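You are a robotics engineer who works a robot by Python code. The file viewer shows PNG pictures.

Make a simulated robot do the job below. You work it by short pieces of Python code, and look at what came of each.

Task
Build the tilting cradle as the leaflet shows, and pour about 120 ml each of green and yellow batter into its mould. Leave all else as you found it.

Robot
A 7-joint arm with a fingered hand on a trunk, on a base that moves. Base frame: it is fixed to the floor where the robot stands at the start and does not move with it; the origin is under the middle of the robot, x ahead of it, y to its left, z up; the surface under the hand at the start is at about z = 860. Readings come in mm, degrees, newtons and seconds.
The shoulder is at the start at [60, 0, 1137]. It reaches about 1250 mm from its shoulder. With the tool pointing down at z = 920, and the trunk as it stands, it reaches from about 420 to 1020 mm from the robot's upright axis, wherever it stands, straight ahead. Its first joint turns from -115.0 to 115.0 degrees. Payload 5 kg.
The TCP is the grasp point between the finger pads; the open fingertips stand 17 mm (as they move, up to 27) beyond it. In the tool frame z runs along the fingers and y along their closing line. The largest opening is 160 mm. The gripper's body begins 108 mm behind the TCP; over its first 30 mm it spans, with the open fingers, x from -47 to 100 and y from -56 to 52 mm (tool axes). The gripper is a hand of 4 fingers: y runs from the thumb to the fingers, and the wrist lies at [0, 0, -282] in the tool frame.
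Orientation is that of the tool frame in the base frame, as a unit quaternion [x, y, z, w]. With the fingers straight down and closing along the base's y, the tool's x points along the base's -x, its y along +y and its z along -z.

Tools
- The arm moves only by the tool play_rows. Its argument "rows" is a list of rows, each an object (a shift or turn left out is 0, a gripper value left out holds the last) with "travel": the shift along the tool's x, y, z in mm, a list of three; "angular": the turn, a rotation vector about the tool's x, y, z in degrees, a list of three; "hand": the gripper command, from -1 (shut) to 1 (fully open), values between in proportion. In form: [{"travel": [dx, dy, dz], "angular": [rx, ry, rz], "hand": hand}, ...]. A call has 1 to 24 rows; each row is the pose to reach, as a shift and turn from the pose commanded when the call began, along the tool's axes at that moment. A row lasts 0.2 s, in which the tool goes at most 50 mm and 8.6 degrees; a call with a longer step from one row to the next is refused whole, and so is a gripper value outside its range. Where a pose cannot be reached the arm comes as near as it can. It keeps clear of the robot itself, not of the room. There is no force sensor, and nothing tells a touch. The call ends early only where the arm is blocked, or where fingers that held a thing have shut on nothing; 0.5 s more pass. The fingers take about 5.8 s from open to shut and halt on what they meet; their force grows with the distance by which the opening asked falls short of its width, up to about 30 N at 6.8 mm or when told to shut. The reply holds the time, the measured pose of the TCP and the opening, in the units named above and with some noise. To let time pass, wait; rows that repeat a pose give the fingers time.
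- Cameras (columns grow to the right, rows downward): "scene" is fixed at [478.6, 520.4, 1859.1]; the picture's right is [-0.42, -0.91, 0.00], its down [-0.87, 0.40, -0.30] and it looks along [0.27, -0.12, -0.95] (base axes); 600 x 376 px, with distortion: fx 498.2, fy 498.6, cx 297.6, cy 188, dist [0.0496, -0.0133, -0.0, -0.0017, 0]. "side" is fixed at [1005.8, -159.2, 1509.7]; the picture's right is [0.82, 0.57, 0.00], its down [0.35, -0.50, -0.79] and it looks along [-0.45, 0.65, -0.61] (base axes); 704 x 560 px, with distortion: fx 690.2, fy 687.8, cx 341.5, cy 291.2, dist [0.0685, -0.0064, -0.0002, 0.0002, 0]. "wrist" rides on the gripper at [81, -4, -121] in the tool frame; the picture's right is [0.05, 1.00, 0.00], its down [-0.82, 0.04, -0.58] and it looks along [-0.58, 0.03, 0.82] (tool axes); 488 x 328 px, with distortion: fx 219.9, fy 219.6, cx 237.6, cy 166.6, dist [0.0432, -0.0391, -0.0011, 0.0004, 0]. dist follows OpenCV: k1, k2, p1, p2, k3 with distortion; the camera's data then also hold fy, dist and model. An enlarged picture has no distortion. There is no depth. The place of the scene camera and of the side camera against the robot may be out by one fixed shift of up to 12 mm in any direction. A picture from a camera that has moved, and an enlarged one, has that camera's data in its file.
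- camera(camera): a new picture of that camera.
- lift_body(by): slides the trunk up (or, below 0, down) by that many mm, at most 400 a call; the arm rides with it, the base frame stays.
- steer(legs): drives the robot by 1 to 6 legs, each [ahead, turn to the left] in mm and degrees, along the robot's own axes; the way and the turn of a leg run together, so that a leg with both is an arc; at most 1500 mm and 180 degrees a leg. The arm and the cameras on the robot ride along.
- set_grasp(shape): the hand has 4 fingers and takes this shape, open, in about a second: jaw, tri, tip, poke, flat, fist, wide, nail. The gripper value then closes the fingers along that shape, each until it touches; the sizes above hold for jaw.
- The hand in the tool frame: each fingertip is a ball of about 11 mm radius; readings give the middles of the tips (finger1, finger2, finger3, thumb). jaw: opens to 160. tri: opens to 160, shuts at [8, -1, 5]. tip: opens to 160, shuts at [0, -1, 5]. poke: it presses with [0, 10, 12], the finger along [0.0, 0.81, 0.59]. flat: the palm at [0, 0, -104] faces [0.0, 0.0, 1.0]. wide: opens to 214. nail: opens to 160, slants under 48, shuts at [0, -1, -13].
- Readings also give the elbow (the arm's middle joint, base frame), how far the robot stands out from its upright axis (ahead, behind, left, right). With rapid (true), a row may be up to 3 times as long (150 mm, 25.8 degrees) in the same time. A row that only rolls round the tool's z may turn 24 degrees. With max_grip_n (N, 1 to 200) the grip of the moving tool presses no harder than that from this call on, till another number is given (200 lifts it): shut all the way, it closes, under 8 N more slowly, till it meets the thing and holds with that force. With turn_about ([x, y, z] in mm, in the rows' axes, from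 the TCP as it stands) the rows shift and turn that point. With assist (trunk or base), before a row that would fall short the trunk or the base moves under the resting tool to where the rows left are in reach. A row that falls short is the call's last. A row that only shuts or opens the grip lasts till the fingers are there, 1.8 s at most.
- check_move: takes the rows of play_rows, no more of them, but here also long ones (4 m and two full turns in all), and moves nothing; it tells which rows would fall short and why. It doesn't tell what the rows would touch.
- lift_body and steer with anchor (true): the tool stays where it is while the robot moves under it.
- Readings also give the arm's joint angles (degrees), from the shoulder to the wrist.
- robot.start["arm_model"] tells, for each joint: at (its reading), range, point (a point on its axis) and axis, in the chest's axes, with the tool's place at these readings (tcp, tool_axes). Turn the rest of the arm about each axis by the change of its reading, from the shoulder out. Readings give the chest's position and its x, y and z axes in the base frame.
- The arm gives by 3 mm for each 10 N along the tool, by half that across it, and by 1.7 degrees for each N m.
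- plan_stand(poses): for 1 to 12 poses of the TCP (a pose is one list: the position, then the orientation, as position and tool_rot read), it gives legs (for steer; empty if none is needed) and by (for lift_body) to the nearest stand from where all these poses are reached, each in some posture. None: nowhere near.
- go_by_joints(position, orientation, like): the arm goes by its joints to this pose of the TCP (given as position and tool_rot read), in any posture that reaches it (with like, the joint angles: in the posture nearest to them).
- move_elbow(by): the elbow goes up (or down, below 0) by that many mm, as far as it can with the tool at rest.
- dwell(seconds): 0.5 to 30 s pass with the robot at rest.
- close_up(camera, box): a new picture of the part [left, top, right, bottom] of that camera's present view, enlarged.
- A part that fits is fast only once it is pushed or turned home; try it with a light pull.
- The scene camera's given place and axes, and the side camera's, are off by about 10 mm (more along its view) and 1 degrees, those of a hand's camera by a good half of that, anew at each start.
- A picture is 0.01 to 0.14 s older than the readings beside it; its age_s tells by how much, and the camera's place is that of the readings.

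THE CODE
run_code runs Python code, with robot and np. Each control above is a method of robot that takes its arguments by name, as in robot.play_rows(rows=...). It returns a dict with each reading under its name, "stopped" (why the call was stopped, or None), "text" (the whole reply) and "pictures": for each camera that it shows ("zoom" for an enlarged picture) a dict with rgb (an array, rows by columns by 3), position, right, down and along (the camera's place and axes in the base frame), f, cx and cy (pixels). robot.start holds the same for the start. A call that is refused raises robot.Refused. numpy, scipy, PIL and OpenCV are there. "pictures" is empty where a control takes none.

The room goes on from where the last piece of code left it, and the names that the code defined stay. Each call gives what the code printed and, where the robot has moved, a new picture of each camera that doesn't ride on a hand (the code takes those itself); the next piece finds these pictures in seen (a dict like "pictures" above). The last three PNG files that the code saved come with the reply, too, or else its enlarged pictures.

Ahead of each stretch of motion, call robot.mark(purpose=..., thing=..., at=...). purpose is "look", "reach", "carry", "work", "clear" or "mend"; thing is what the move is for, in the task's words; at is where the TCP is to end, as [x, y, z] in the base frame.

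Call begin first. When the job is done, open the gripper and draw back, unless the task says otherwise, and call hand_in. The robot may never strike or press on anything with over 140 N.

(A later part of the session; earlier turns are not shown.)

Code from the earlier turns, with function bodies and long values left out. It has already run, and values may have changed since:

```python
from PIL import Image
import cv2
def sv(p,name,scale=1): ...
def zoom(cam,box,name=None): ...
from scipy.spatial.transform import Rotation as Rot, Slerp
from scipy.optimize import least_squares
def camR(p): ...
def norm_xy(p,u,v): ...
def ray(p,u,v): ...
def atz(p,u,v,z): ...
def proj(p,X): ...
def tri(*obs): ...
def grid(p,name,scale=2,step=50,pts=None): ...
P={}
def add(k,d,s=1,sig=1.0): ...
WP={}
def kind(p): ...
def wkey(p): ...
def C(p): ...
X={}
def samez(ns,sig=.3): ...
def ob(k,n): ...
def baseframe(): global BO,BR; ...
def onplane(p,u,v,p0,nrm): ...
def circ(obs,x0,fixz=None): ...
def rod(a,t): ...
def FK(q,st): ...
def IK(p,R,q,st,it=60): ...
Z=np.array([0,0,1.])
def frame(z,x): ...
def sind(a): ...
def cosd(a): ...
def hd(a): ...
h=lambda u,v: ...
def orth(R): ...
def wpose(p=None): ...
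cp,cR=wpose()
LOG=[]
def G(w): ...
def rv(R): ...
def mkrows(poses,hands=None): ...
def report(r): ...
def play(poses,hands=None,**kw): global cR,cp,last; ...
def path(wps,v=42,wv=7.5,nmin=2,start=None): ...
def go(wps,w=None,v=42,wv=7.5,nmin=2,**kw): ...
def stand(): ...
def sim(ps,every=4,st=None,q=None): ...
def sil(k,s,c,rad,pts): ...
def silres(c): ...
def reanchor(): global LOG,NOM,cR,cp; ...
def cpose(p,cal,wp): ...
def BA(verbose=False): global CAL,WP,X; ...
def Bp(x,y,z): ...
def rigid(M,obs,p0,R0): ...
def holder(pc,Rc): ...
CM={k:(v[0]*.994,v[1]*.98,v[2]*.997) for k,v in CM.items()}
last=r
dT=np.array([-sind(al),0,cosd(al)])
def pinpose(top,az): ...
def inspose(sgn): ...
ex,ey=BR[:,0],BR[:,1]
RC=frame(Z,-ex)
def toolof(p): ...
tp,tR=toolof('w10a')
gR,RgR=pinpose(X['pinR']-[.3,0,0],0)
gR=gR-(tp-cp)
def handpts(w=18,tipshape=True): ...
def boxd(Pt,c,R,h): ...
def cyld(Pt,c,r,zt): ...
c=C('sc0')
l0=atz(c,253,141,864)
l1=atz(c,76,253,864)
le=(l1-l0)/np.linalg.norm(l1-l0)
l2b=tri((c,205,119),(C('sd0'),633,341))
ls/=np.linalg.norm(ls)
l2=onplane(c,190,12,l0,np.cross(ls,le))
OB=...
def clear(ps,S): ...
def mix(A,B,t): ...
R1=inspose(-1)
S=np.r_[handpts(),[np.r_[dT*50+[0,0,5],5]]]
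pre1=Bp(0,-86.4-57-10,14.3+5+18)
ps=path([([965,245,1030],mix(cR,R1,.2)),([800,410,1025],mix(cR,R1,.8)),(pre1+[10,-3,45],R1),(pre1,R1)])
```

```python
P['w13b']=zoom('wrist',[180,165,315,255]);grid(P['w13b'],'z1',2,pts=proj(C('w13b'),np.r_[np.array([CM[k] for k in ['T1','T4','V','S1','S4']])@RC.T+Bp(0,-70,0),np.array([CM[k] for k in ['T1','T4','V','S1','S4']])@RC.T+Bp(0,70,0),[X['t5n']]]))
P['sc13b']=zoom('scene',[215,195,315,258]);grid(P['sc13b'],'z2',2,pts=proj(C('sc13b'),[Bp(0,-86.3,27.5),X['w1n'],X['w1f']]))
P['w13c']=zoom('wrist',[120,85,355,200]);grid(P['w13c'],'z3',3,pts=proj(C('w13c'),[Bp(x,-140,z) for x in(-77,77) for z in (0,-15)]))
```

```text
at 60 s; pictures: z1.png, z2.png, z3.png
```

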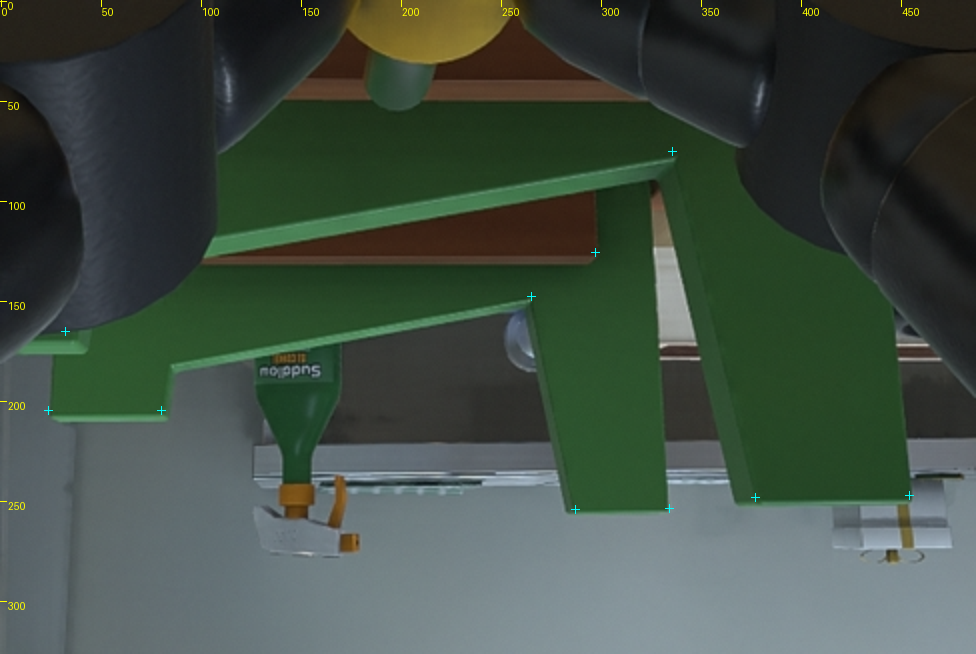

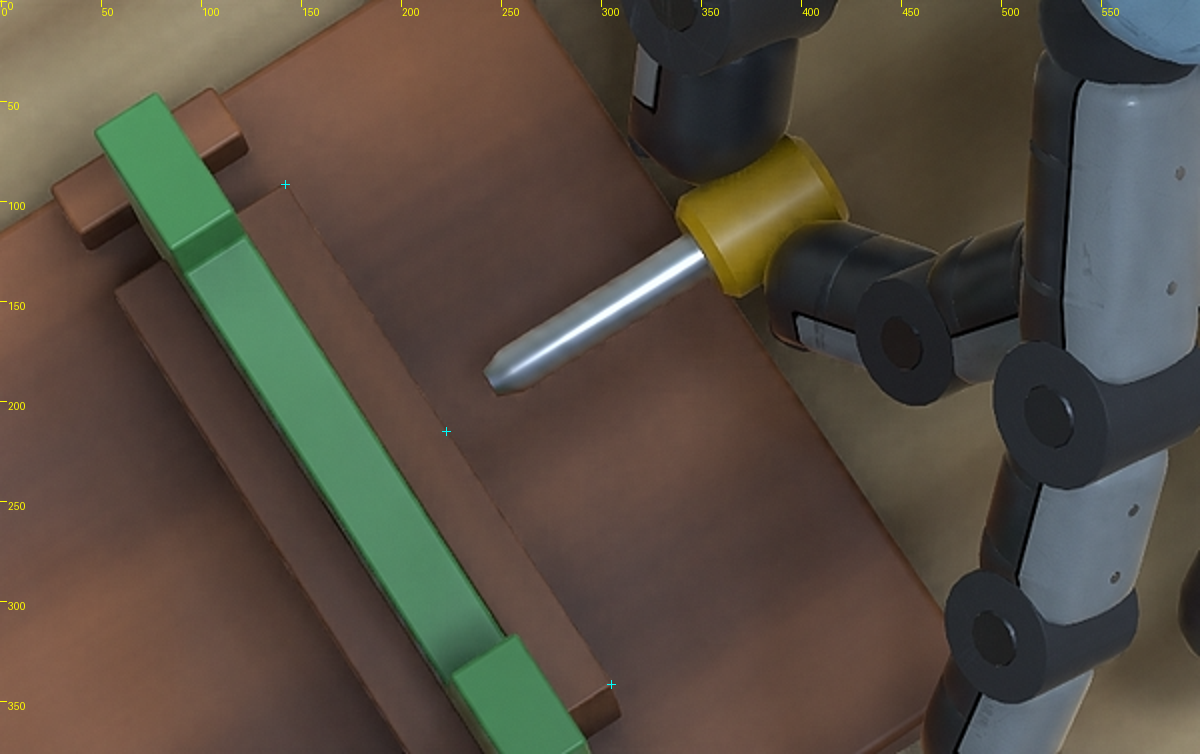

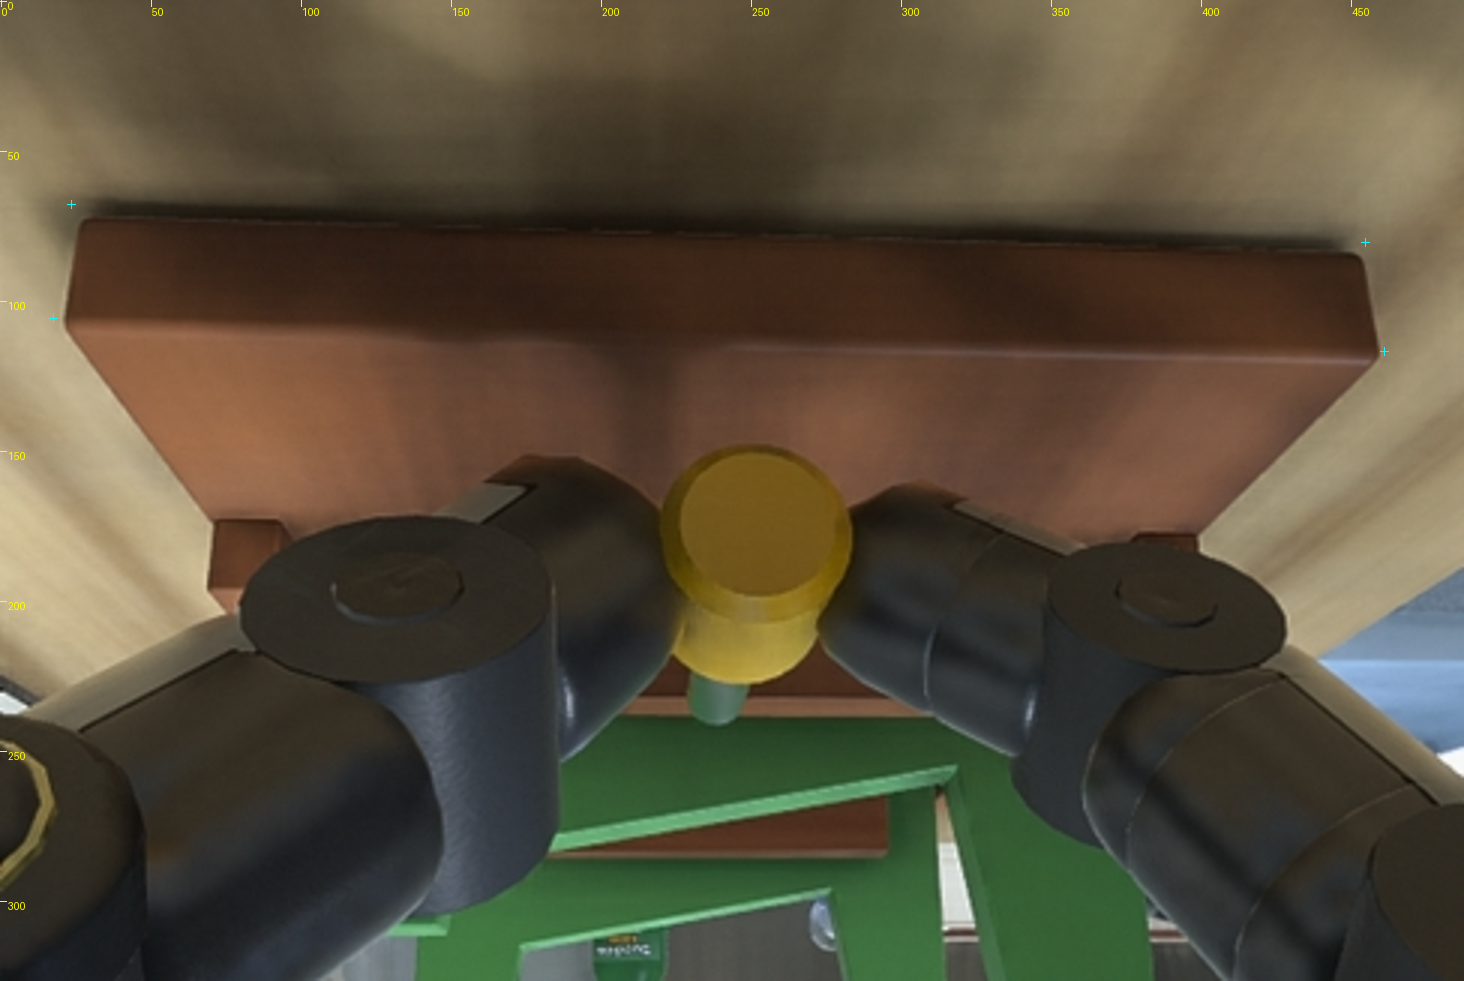

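```python
def local(obs,lines=()):
    k0=obs[0][0];key=wkey(P[k0])
    def f(x):
        WP[key]=x;o=[x/[1.2,1.2,1.2,.25,.25,.25]]
        for k,s,L_ in obs:
            c=C(k)
            for W,uv,sg in L_:
                o.append((proj(c,W)[0]-((np.array(uv)+.5)/s-.5))*np.linalg.norm(W-c['position'])/c['f']/sg)
        for k,s,W,dr,uv in lines:
            a,d=ray(C(k),*((np.array(uv)+.5)/s-.5));n=np.cross(d,dr);o.append([(W-a)@n/np.linalg.norm(n)/.2])
        return np.concatenate(o)
    s=least_squares(f,np.zeros(6),diff_step=None);WP[key]=s.x;print('local',s.x,s.fun[6:])
ck=lambda n,y:RC@np.array(CM[n])+Bp(0,y,0)
local([('w13b',2,[(ck('V',-70),(675,157),.5),(ck('T1',-70),(910,501),.5),(ck('T4',-70),(756,502),.5),(ck('V',70),(531,299),.5),(ck('T1',70),(669,511),.5),(ck('S1',70),(51,415),.5),(X['t5n'],(597,256),.3)]),
 ('w13c',3,[(Bp(76.4,-139.5,0),(64,328),.5),(Bp(-76.4,-139.5,0),(1381,359),.5)])],[('w13b',2,Bp(0,-86.3,27.5),ex,(330,79)),('w13b',2,Bp(0,-86.3,27.5),ex,(560,80))])
PL=62.
def pinfit(pts,rings,p0,d0,pri=3.):
    e1=np.cross(d0,Z);e1/=np.linalg.norm(e1);e2=np.cross(e1,d0)
    R_=[(ray(C(k),(u+.5)/sc-.5,(v+.5)/sc-.5),s) for k,sc,(u,v),s in pts]
    Q_=[(ray(C(k),(u+.5)/sc-.5,(v+.5)/sc-.5),s,r) for k,sc,L_,s,r in rings for u,v in L_]
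    def un(x):
        d=d0+np.radians(x[3])*e1+np.radians(x[4])*e2;return p0+x[:3],d/np.linalg.norm(d)
    def f(x):
        p,d=un(x);o=[x[:3]*.2/pri]
        for (a,b),s in R_: o.append(np.cross(p+s*d-a,b))
        for (a,b),s,r in Q_:
            c=p+s*d;o.append([np.linalg.norm(a+b*((c-a)@d)/(b@d)-c)-r])
        return np.concatenate(o)
    s=least_squares(f,np.zeros(5));print('pin res',s.fun[3:]);return un(s.x)
c=C('sc13b');hz=Bp(0,0,32)[2]
A=lambda u,v:(atz(c,u/2-.25,v/2-.25,hz)-Bp(0,0,0))@BR
for uv in [(483,373),(497,395),(501,348),(524,390),(676,216),(726,293),(682,199),(742,296),(788,135),(802,137),(849,213)]: print(uv,A(*uv))
rg=[('w13a',2,[(424,218),(616,220),(519,129),(521,308)],0,7.2),('w13a',2,[(397,222),(637,235),(522,341),(510,119)],2,9),('w13a',2,[(500,416),(440,397),(570,388)],22,9),('w13a',2,[(432,432),(468,467),(497,453)],57,4)]
pp,pd=pinfit([('sc13b',2,(490,384),62),('sc13b',2,(825.5,175),0),('sc13b',2,(701,254.5),24)],rg,cp-6*ey-4*Z,ey)
print('rear',(pp-Bp(0,0,0))@BR,'tip',(pp+62*pd-Bp(0,0,0))@BR,'dir',np.degrees(pd@BR))
tp,tR=toolof('w13a');print('tool err',tp-cp,'pin in tool',(pp-tp)@tR,pd@tR,dT)
```

```text
local [-0.4  -1.15 -0.2  -0.04  0.02  0.02] [-0.1   0.24  0.32  0.38  0.36  0.58  0.72  0.35  0.43  0.44 -0.42 -0.12 -0.44 -0.06 -0.09  0.66 -0.61  0.66  0.9   0.6 ]
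(483, 373) [  3.66 -96.16  32.  ]
(497, 395) [ -0.68 -96.1   32.  ]
(501, 348) [   5.55 -100.8    32.  ]
(524, 390) [  -2.4  -100.17   32.  ]
(676, 216) [   8.42 -136.34   32.  ]
(726, 293) [  -6.96 -136.1    32.  ]
(682, 199) [  10.29 -138.7    32.  ]
(742, 296) [  -8.82 -137.99   32.  ]
(788, 135) [   9.78 -159.02   32.  ]
(802, 137) [   8.23 -160.74   32.  ]
(849, 213) [  -6.8  -160.09   32.  ]
pin res [ 1.61  0.03  0.4  -0.68 -0.64 -0.12 -0.48 -0.19 -0.11  0.07  0.33  0.41  0.13  0.28  0.49  0.26  0.48  0.1  -0.11  0.19 -0.14  0.09  0.02]
rear [   0.42 -159.77   30.82] tip [  1.31 -97.79  31.93] dir [ 0.82 57.28  1.02]
tool err [-0.13  0.67  0.6 ] pin in tool [ 9.89 -0.55  1.36] [-0.81 -0.04  0.59] [-0.8  0.   0.6]
at 60 s; pictures: none, as the robot has not moved
```

```python
PL=64.3
rg=[(k,sc,L_,s,r) for (k,sc,L_,_,_),(s,r) in zip(rg,[(0,7.55),(1.9,9.5),(22.3,9.5),(59.9,4)])]
pp,pd=pinfit([('sc13b',2,(490,384),PL),('sc13b',2,(825.5,175),0),('sc13b',2,(701,254.5),24.2)],rg,cp-6*ey-4*Z,ey)
print('rear',(pp-Bp(0,0,0))@BR,'tip',(pp+PL*pd-Bp(0,0,0))@BR,'dir',np.degrees(pd@BR))
print('pin in tool',(pp-tp)@tR,(pd@tR).round(3).tolist())
for t,rad in [([.5,14.2,6],11),([.2,-19.5,4.5],13),([29.5,95,3.5],11)]:
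    W=tR@t+tp;print((W-pp)@BR)
H=holder(pp+PL*pd,frame(pd,Z));RP=frame(ey,Z)
for y in (-92,-46.2):
    p,R=H(Bp(0,y,14.35),RP);print(p,[(R@t+p+(tp-cp)-Bp(0,0,0))@BR for t in ([.5,14.2,6],[.2,-19.5,4.5],[29.5,95,3.5])]);clear([(p,R)],handpts())
```

```text
pin res [ 0.06 -0.3   0.02  0.   -0.47  0.04  0.   -0.14  0.01 -0.31 -0.07 -0.21 -0.11 -0.27 -0.09 -0.09 -0.37 -0.19 -0.43 -0.15 -0.24  0.01  0.11]
rear [   0.48 -160.49   30.94] tip [  1.32 -96.19  31.38] dir [ 0.75 57.29  0.39]
pin in tool [10.39 -0.58  0.84] [-0.801, -0.043, 0.597]
[-15.01  10.56   2.47]
[18.73 10.9   2.45]
[-95.61 -16.47  -9.69]
[717.41 446.25 898.49] [array([ -15.12, -145.92,   16.7 ]), array([  18.61, -145.17,   16.79]), array([ -95.35, -174.04,    4.5 ])]
   jug (45, 0, [88.0, -4.0, -128.0])
   handle (31, 0, [22.0, 28.0, -132.0])
   mould (49, 0, [88.0, -4.0, -128.0])
   table (13, 0, [30.0, 120.0, -4.0])
   ch1 (55, 0, [0.0, -22.0, 4.0])
[711.32 491.64 898.49] [array([ -15.12, -100.12,   16.7 ]), array([ 18.61, -99.37,  16.79]), array([ -95.35, -128.24,    4.5 ])]
   handle (61, 0, [88.0, -4.0, -128.0])
   mould (54, 0, [88.0, -4.0, -128.0])
   table (13, 0, [30.0, 120.0, -4.0])
   ch1 (9, 0, [0.0, -22.0, 4.0])
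at 60 s; pictures: none, as the robot has not moved
```

```python
robot.mark(purpose='carry',thing='first pin',at=H(Bp(0,-89,14.35),RP)[0].tolist())
play([H(Bp(0,y,z),RP) for y,z in [(-96,27),(-95,20),(-93,15.5),(-89,14.35)]])
P['w14']=zoom('wrist',[180,140,315,231]);grid(P['w14'],'z1',3,pts=proj(C('w14'),[Bp(0,-86.3,14.35),ck('V',-70),X['t5n']]))
P['sc14']=zoom('scene',[215,195,315,258]);grid(P['sc14'],'z2',2,pts=proj(C('sc14'),[Bp(0,-89,14.35),Bp(0,-89-PL,14.35),X['w1n'],X['w1f']]))
```

```text
t 60.8 stop None cmd [717.02 449.22 898.49] read-cmd [-0.32  0.08 -0.29] [0.19 0.03 0.09] cam-cmd [-0.21 -0.01  0.06] [ 0.28 -0.09  0.08]
  w 14.0 tips [[29.5, 95.0, 3.5], [0.5, 14.2, 6.0], [-29.7, 95.9, 5.5], [0.1, -18.6, 4.7]] q [18.7, 41.1, -30.6, 115.3, 69.9, 62.3, 123.3] chest z 1137.0
at 61 s; pictures: scene, side, z1.png, z2.png
```

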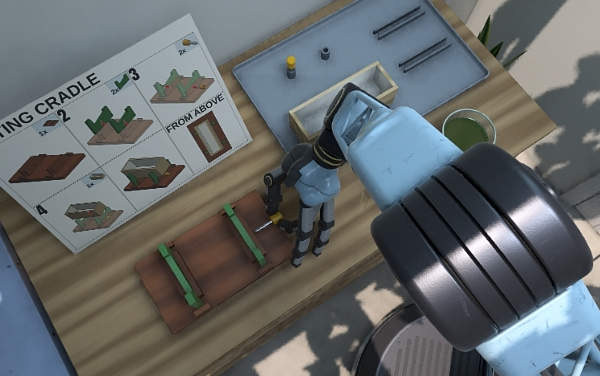

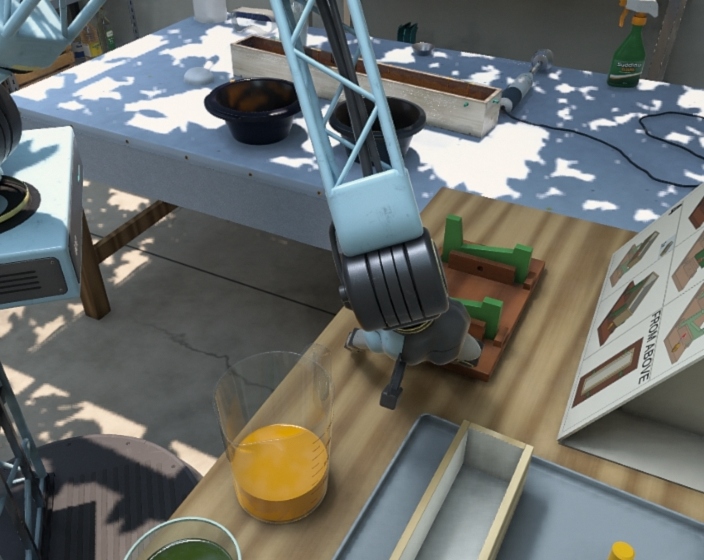

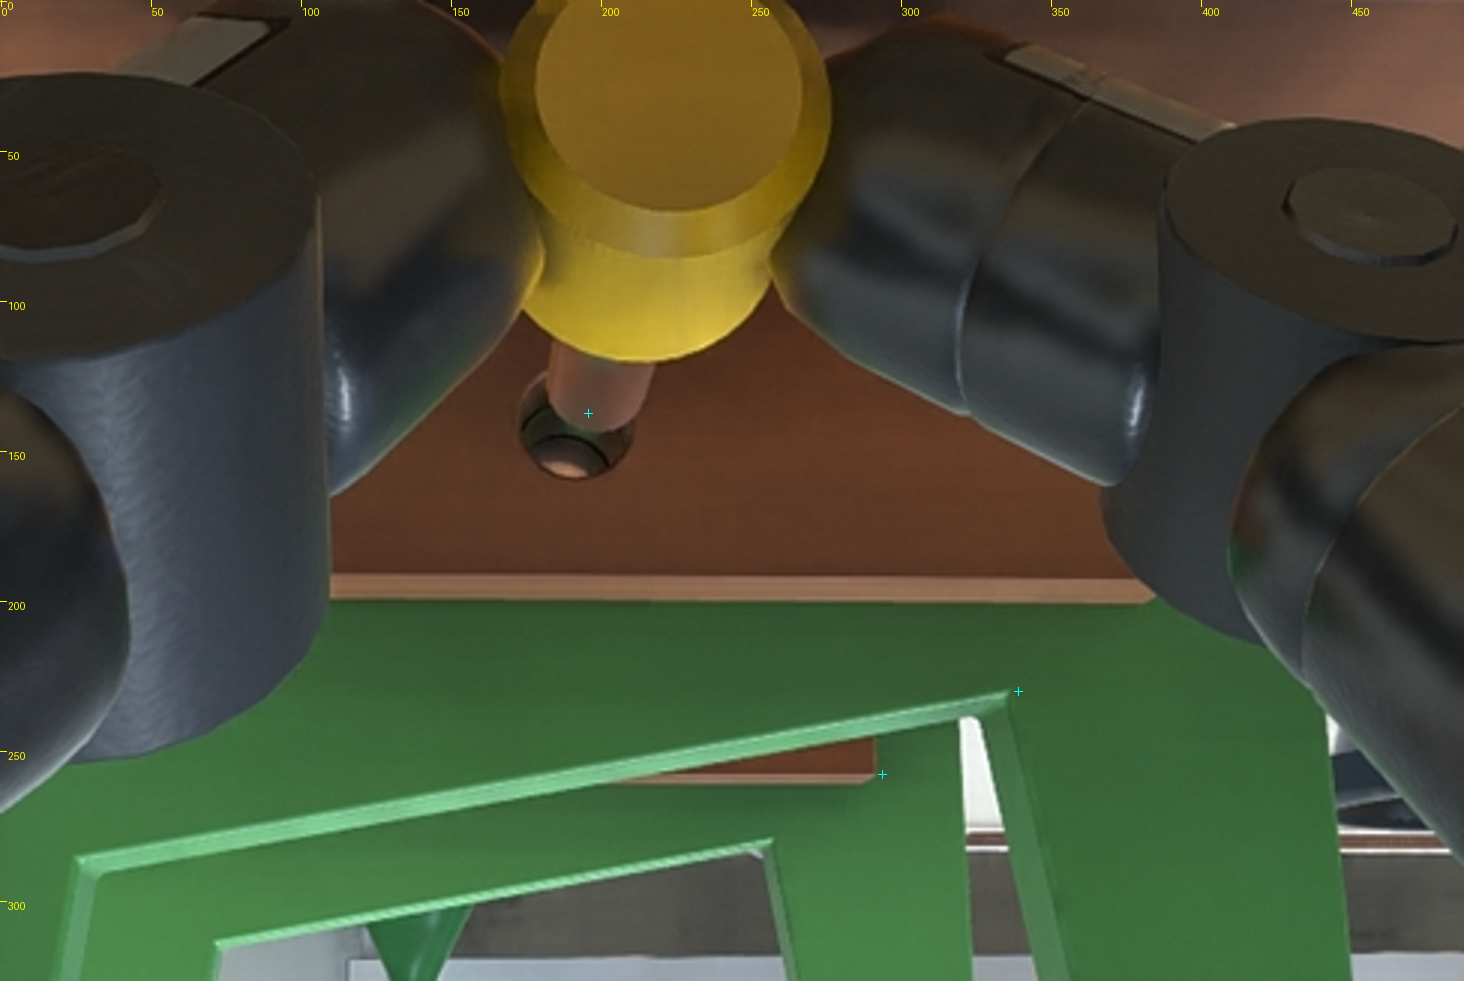

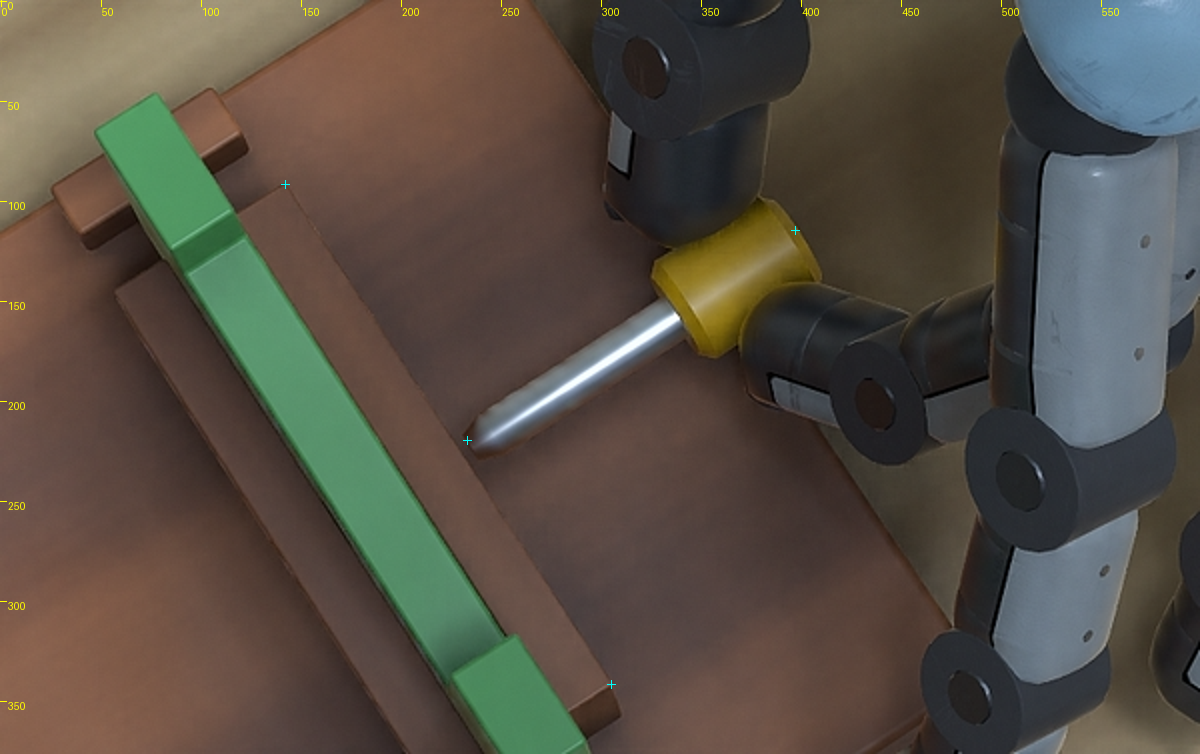

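```python
pinT=((pp-tp)@tR,pd@tR)
def holeerr(k,sc,uv,yface):
    t,R=toolof(k);p=R@pinT[0]+t;d=R@pinT[1]
    hole=onplane(C(k),(uv[0]+.5)/sc-.5,(uv[1]+.5)/sc-.5,Bp(0,yface,0),ey)
    q=p+d*((hole-p)@ey)/(d@ey);return hole-q
e=holeerr('w14',3,(576.5,424),-86.3);print(e@BR)
assert np.linalg.norm(e)<2.5
robot.mark(purpose='work',thing='first pin',at=(H(Bp(0,-46,14.35),RP)[0]+e).tolist())
play([H(Bp(0,y,14.35)+e,RP) for y in [-88.5,-87,-85,-82,-79,-76,-73,-69,-65,-61,-57]]);LOG.pop()
P['w15']=zoom('wrist',[180,125,315,216]);grid(P['w15'],'z1',2)
P['sc15']=zoom('scene',[215,195,315,258]);grid(P['sc15'],'z2',2,pts=proj(C('sc15'),[Bp(0,-57-PL,14.35),X['w1n'],X['w1f']]))
```

```text
[1.05 0.   1.35]
t 63.4 stop None cmd [713.8  481.07 899.85] read-cmd [-1.8   1.03  0.75] [ 0.32 -0.04  0.07] cam-cmd [-1.49  0.23  1.53] [ 0.26 -0.14  0.05]
  w 13.7 tips [[29.5, 95.0, 3.5], [0.5, 14.2, 6.0], [-29.7, 95.9, 5.5], [0.1, -18.6, 4.7]] q [16.4, 40.7, -29.5, 115.0, 71.1, 60.7, 125.6] chest z 1137.0
at 63 s; pictures: scene, side, z1.png, z2.png
```

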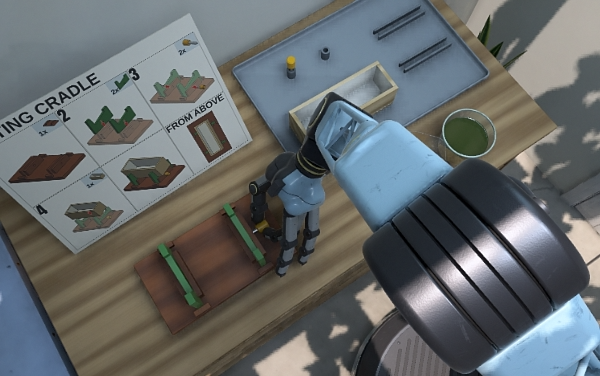

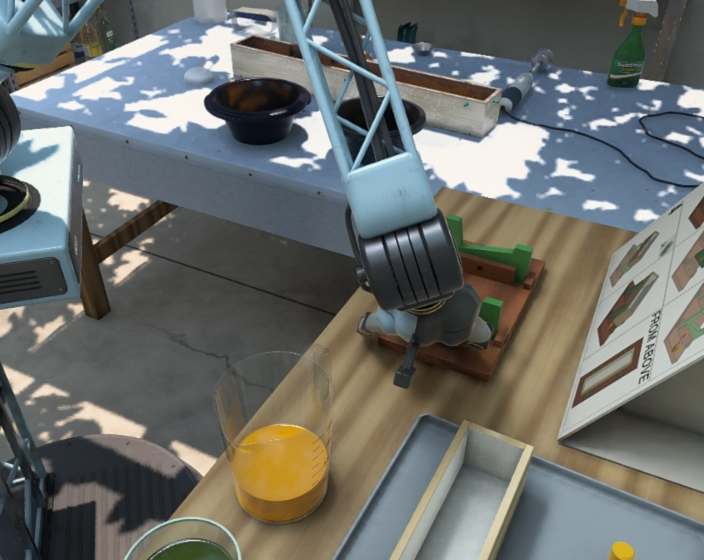

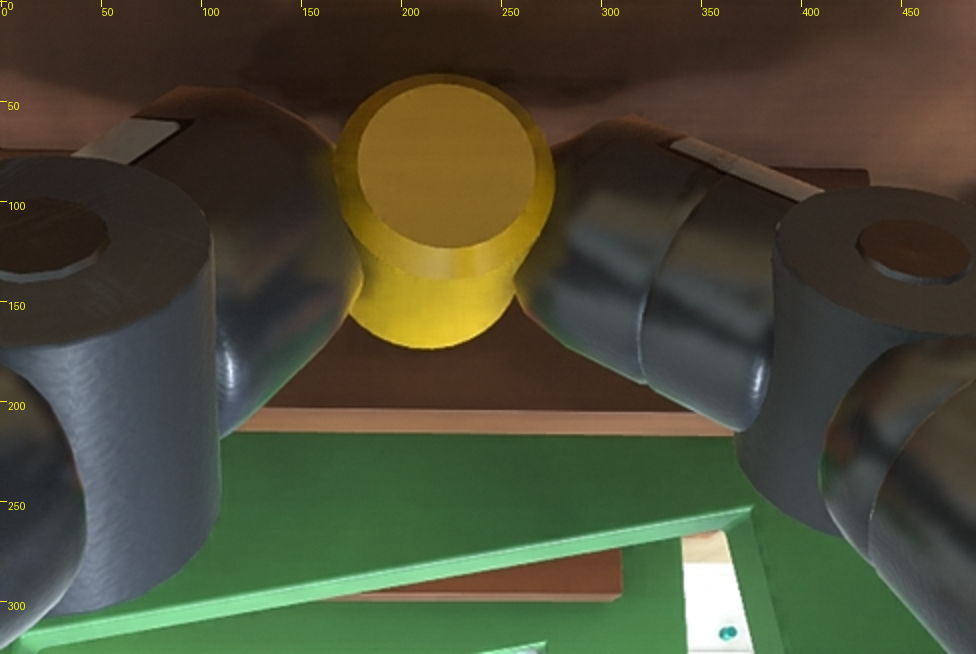

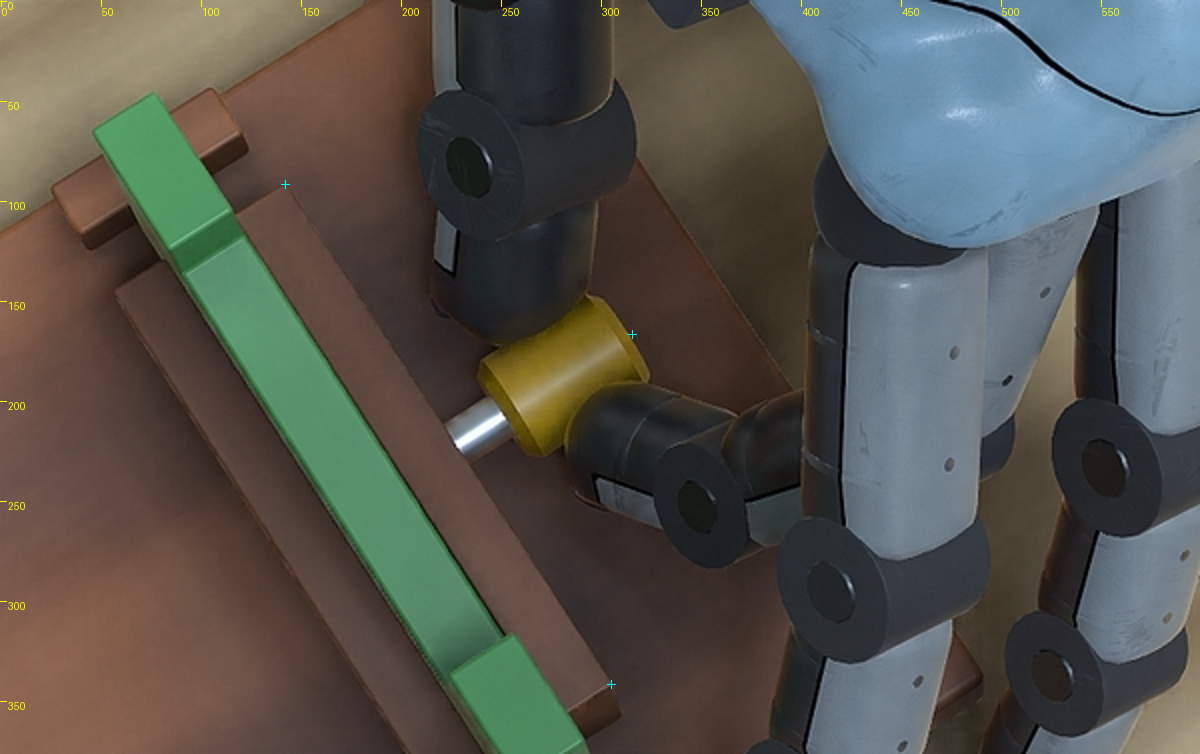

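```python
play([H(Bp(0,y,14.1)+e,RP) for y in [-54,-51,-48.5,-46.5,-45]]);LOG.pop()
P['sc16']=zoom('scene',[215,195,315,258]);grid(P['sc16'],'z2',2,pts=proj(C('sc16'),[Bp(0,-46.2-PL,14.35),Bp(0,-46.2,14.35),X['w1n'],X['w1f']]))
```

```text
t 64.9 stop None cmd [712.2  492.97 899.6 ] read-cmd [ 0.1  -2.27  0.5 ] [ 0.13  0.02 -0.15] cam-cmd [-0.31 -1.56  0.7 ] [ 0.18 -0.11 -0.09]
  w 13.6 tips [[29.5, 95.0, 3.5], [-0.2, 15.8, 6.1], [-29.7, 95.9, 5.5], [0.1, -18.6, 4.7]] q [15.7, 40.7, -29.2, 114.8, 71.4, 60.2, 126.3] chest z 1137.0
at 65 s; pictures: scene, side, z2.png
```

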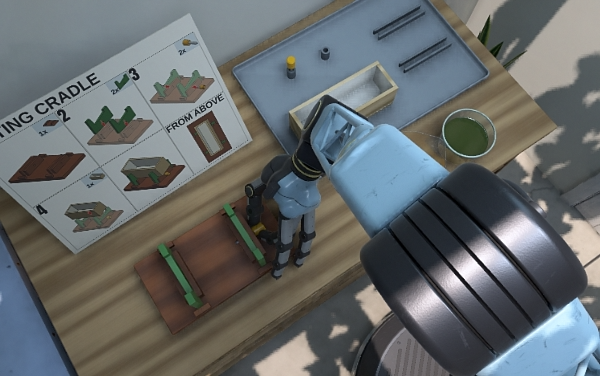

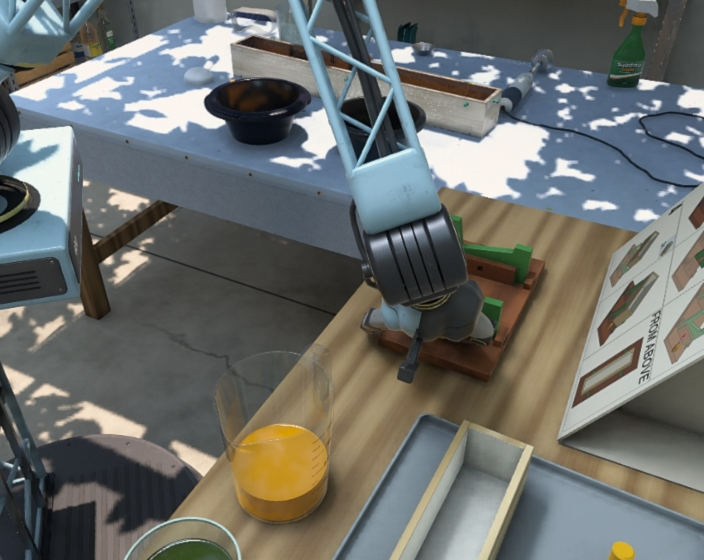

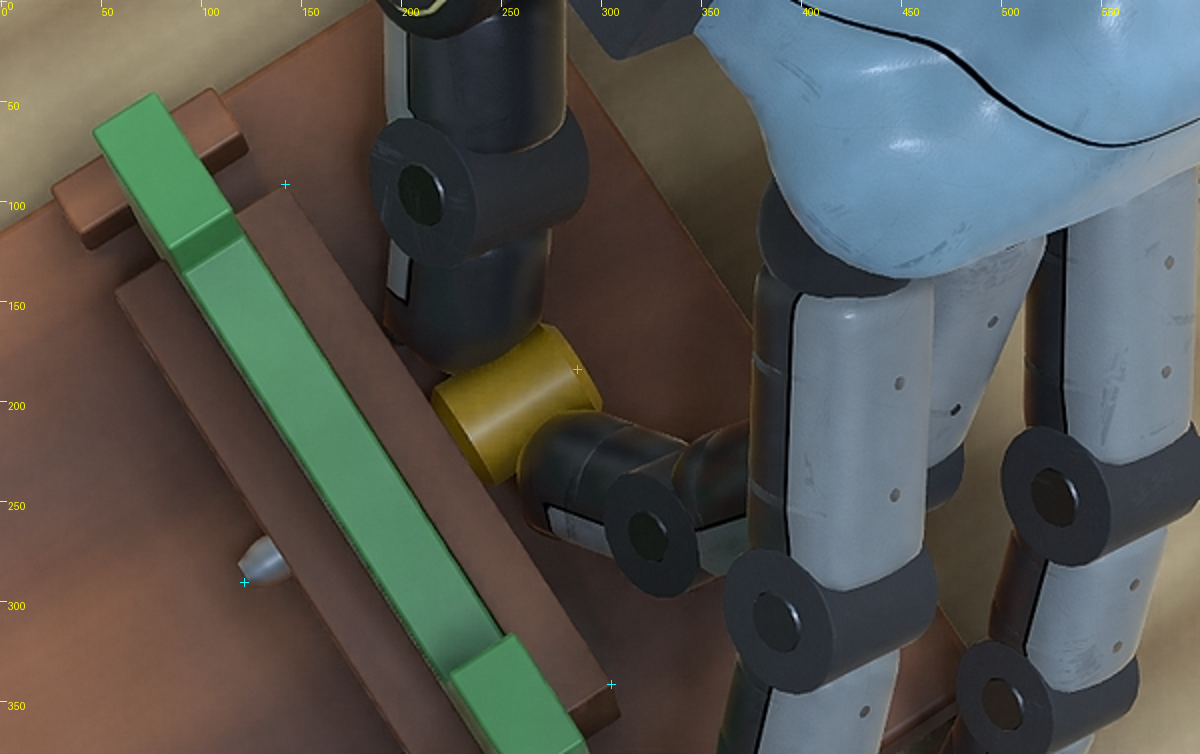

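```python
play([H(Bp(0,y,14.1)+e,RP) for y in [-44,-43.2]]);LOG.pop()
P['sc17']=zoom('scene',[215,195,315,258]);grid(P['sc17'],'z1',2,pts=proj(C('sc16'),[Bp(0,-46.2-PL,14.35),Bp(0,-46.2,14.35),X['w1n'],X['w1f']]))
play([H(Bp(0,y,14.1)+e,RP) for y in [-46,-48.3]]);LOG.pop()
P['sc18']=zoom('scene',[215,195,315,258]);grid(P['sc18'],'z2',2,pts=proj(C('sc16'),[Bp(0,-46.2-PL,14.35),Bp(0,-46.2,14.35),X['w1n'],X['w1f']]))
```

```text
t 65.5 stop None cmd [711.96 494.75 899.6 ] read-cmd [-0.36 -2.35  0.7 ] [ 0.12 -0.11 -0.29] cam-cmd [ 0.76 -2.49  1.04] [ 0.06 -0.08 -0.19]
  w 13.6 tips [[29.5, 95.0, 3.5], [-0.2, 15.8, 6.1], [-29.7, 95.9, 5.5], [0.1, -18.6, 4.7]] q [15.6, 40.6, -29.2, 114.9, 71.5, 60.0, 126.5] chest z 1137.0
t 66.3 stop None cmd [712.64 489.7  899.6 ] read-cmd [-0.54  0.9  -0.5 ] [ 0.14 -0.03 -0.  ] cam-cmd [-0.57  0.46 -0.35] [ 0.19 -0.08  0.04]
  w 13.6 tips [[29.5, 95.0, 3.5], [-0.2, 15.8, 6.1], [-29.7, 95.9, 5.5], [0.2, -18.9, 3.3]] q [15.9, 40.8, -29.1, 114.8, 71.4, 60.3, 126.0] chest z 1137.0
at 66 s; pictures: scene, side, z1.png, z2.png
```

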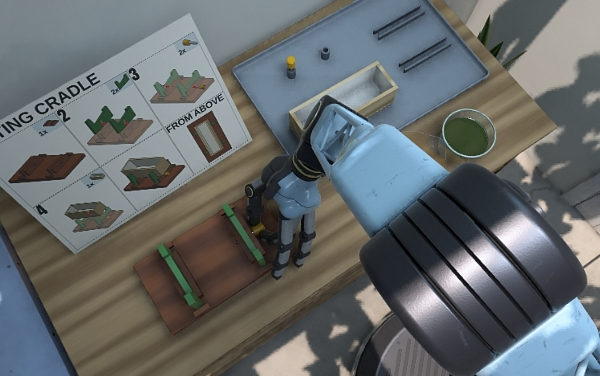

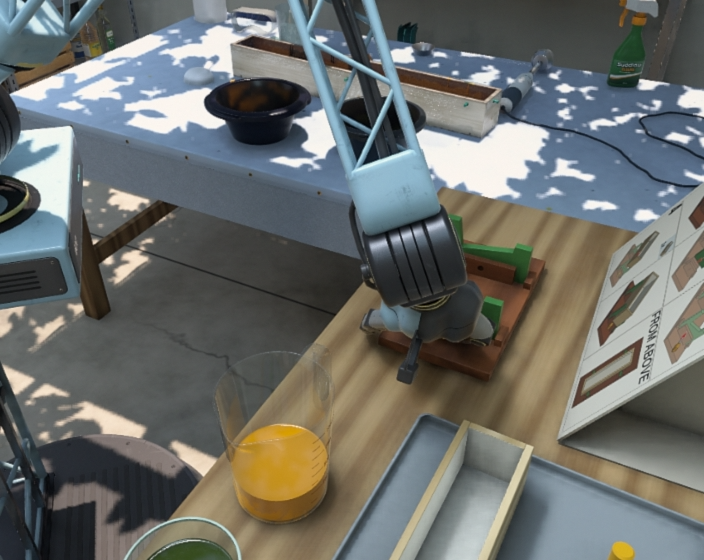

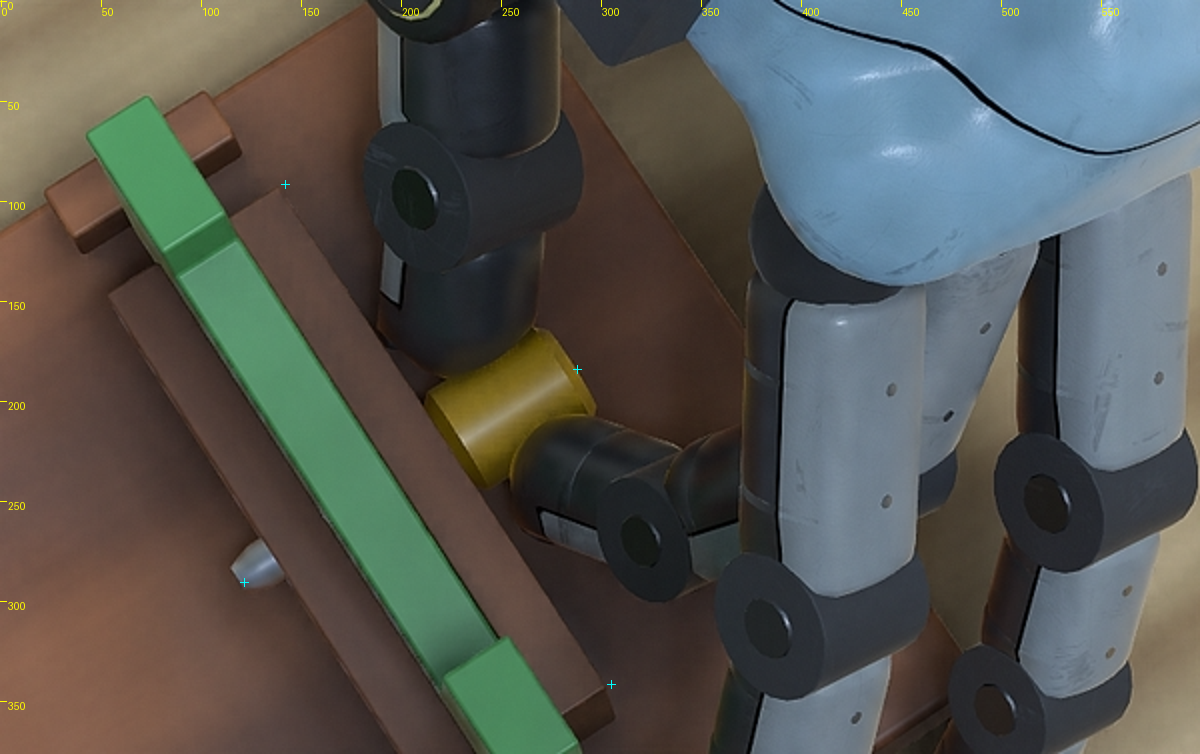

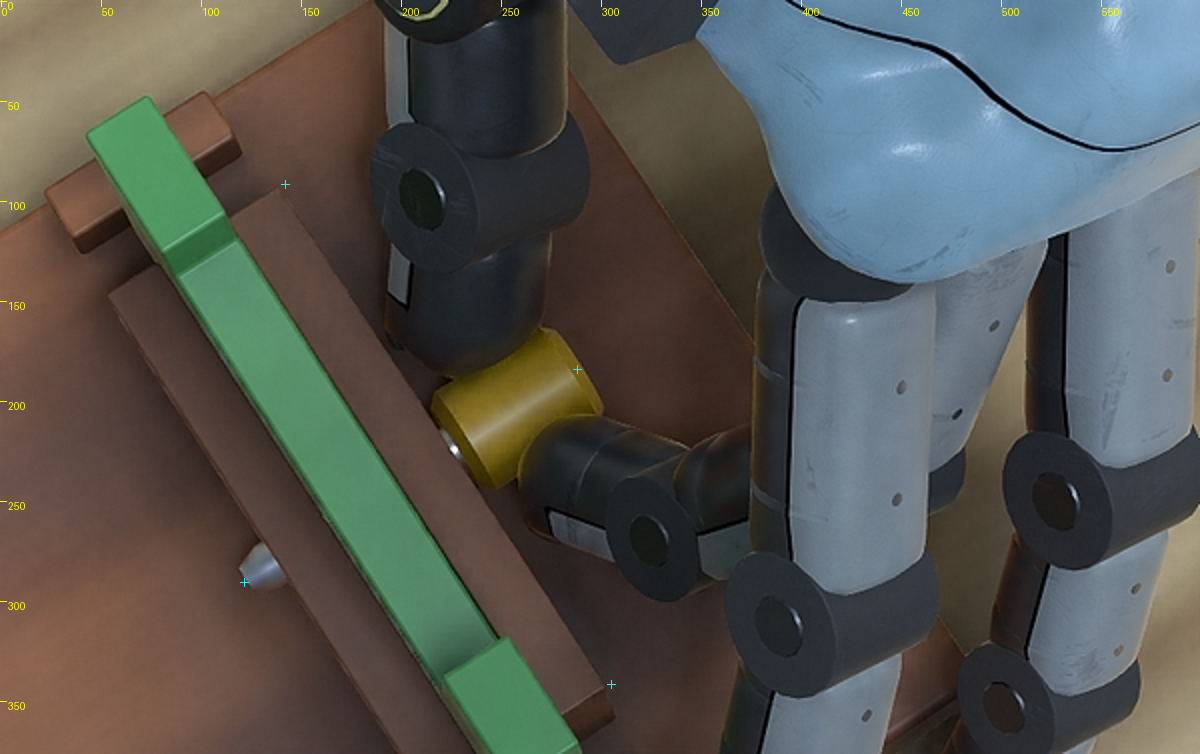

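```python
def rect(k,o,e1,e2,w,h,ppm=10):
    c=C(k);u,v=np.meshgrid(np.arange(int(w*ppm))/ppm,np.arange(int(h*ppm))/ppm)
    W=o+u.reshape(-1,1)*e1+v.reshape(-1,1)*e2;q=(W-c['position'])@camR(c)
    m=(q[:,:2]/q[:,2:]*c['f']+[c['cx'],c['cy']]).reshape(u.shape+(2,)).astype(np.float32)
    return cv2.remap(c['rgb'],m[...,0],m[...,1],cv2.INTER_CUBIC)
ims=[rect(k,Bp(30,-115,14.35),ey,-ex,80,45,14) for k in ['sc17','sc18']]
Image.fromarray((255*(np.vstack(ims)/255.)**.65).astype(np.uint8)).save('z1.png')
```

```text
at 66 s; pictures: z1.png
```

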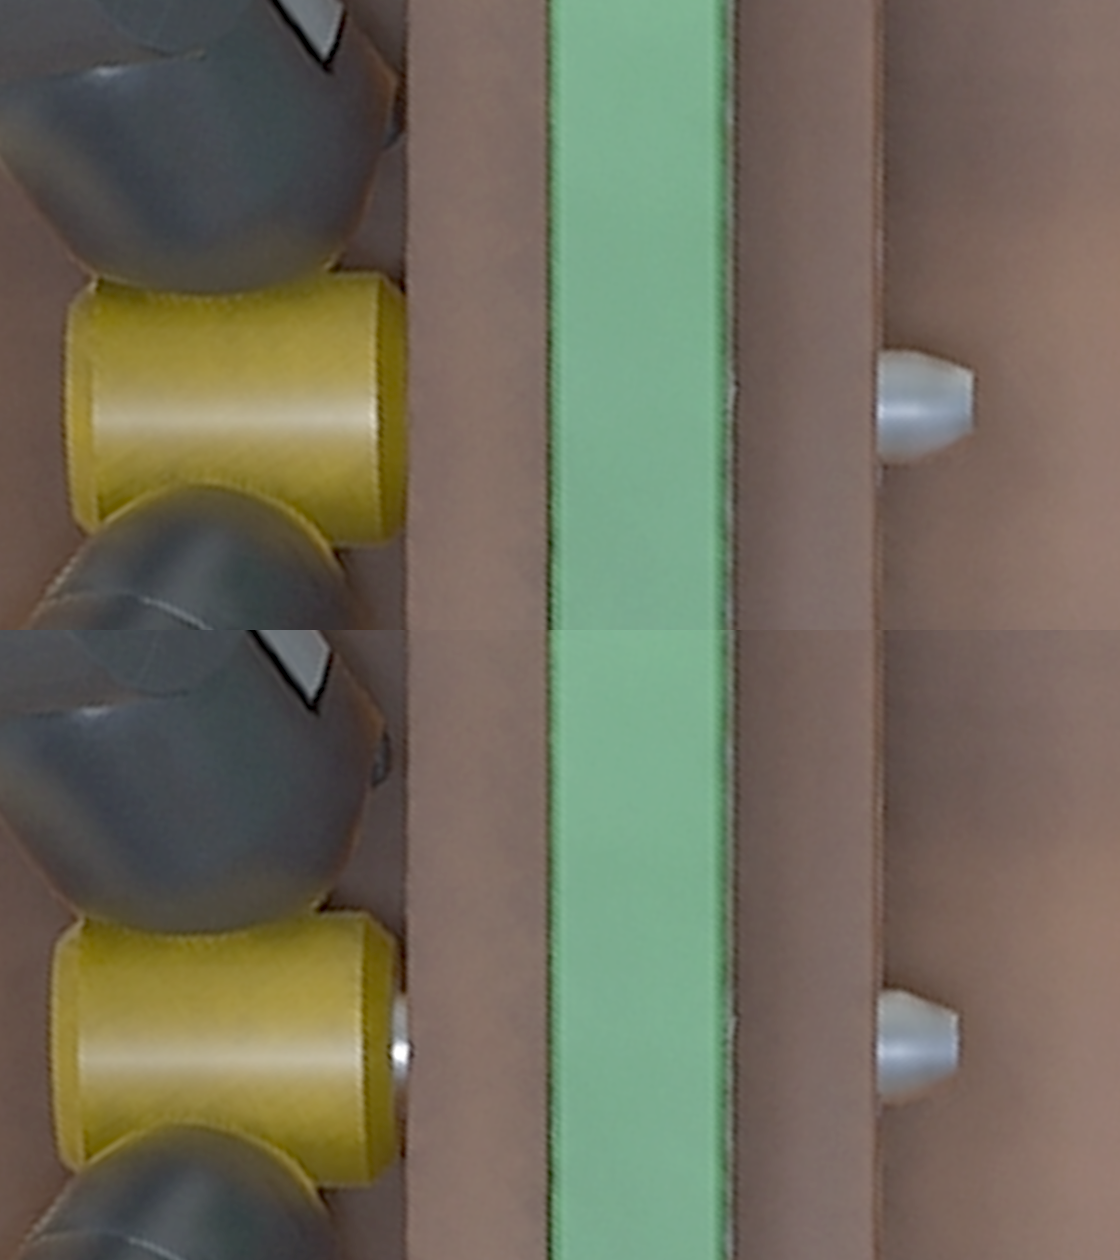

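```python
robot.mark(purpose='work',thing='first pin',at=(H(Bp(0,-47,14.35),RP)[0]+e).tolist())
Hq=lambda y:H(Bp(0,y,13.7)+e,RP)
play([(cp,cR),Hq(-52.3),Hq(-52.3)],[G(24),G(24),-1],max_grip_n=22);LOG.pop()
P['sc19']=zoom('scene',[215,195,315,258])
play([Hq(y) for y in [-50.5,-48.8,-47.5]]);LOG.pop()
P['sc20']=zoom('scene',[215,195,315,258])
ims=[rect(k,Bp(30,-115,14.35),ey,-ex,80,45,14) for k in ['sc19','sc20']]
Image.fromarray((255*(np.vstack(ims)/255.)**.65).astype(np.uint8)).save('z1.png')
```

```text
t 68.8 stop None cmd [713.17 485.73 899.2 ] read-cmd [ 0.13  0.57 -0.5 ] [ 0.14 -0.03 -0.  ] cam-cmd [-1.7   1.67 -0.69] [ 0.29 -0.04  0.11]
  w 15.1 tips [[29.7, 112.0, -5.9], [0.3, 16.5, 5.4], [-29.5, 110.3, -5.2], [0.2, -18.9, 3.3]] q [16.3, 40.8, -29.2, 114.9, 71.3, 60.4, 125.7] chest z 1137.0
t 69.9 stop None cmd [712.53 490.49 899.2 ] read-cmd [-0.43 -1.49 -0.1 ] [ 0.04 -0.09 -0.11] cam-cmd [ 0.87 -1.6   0.65] [ 0.09 -0.01  0.  ]
  w 15.1 tips [[29.7, 97.9, 4.4], [0.3, 16.5, 5.4], [-30.1, 97.0, 3.5], [0.2, -18.9, 3.3]] q [16.0, 40.7, -29.1, 114.8, 71.3, 60.2, 126.1] chest z 1137.0
at 70 s; pictures: scene, side, z1.png
```

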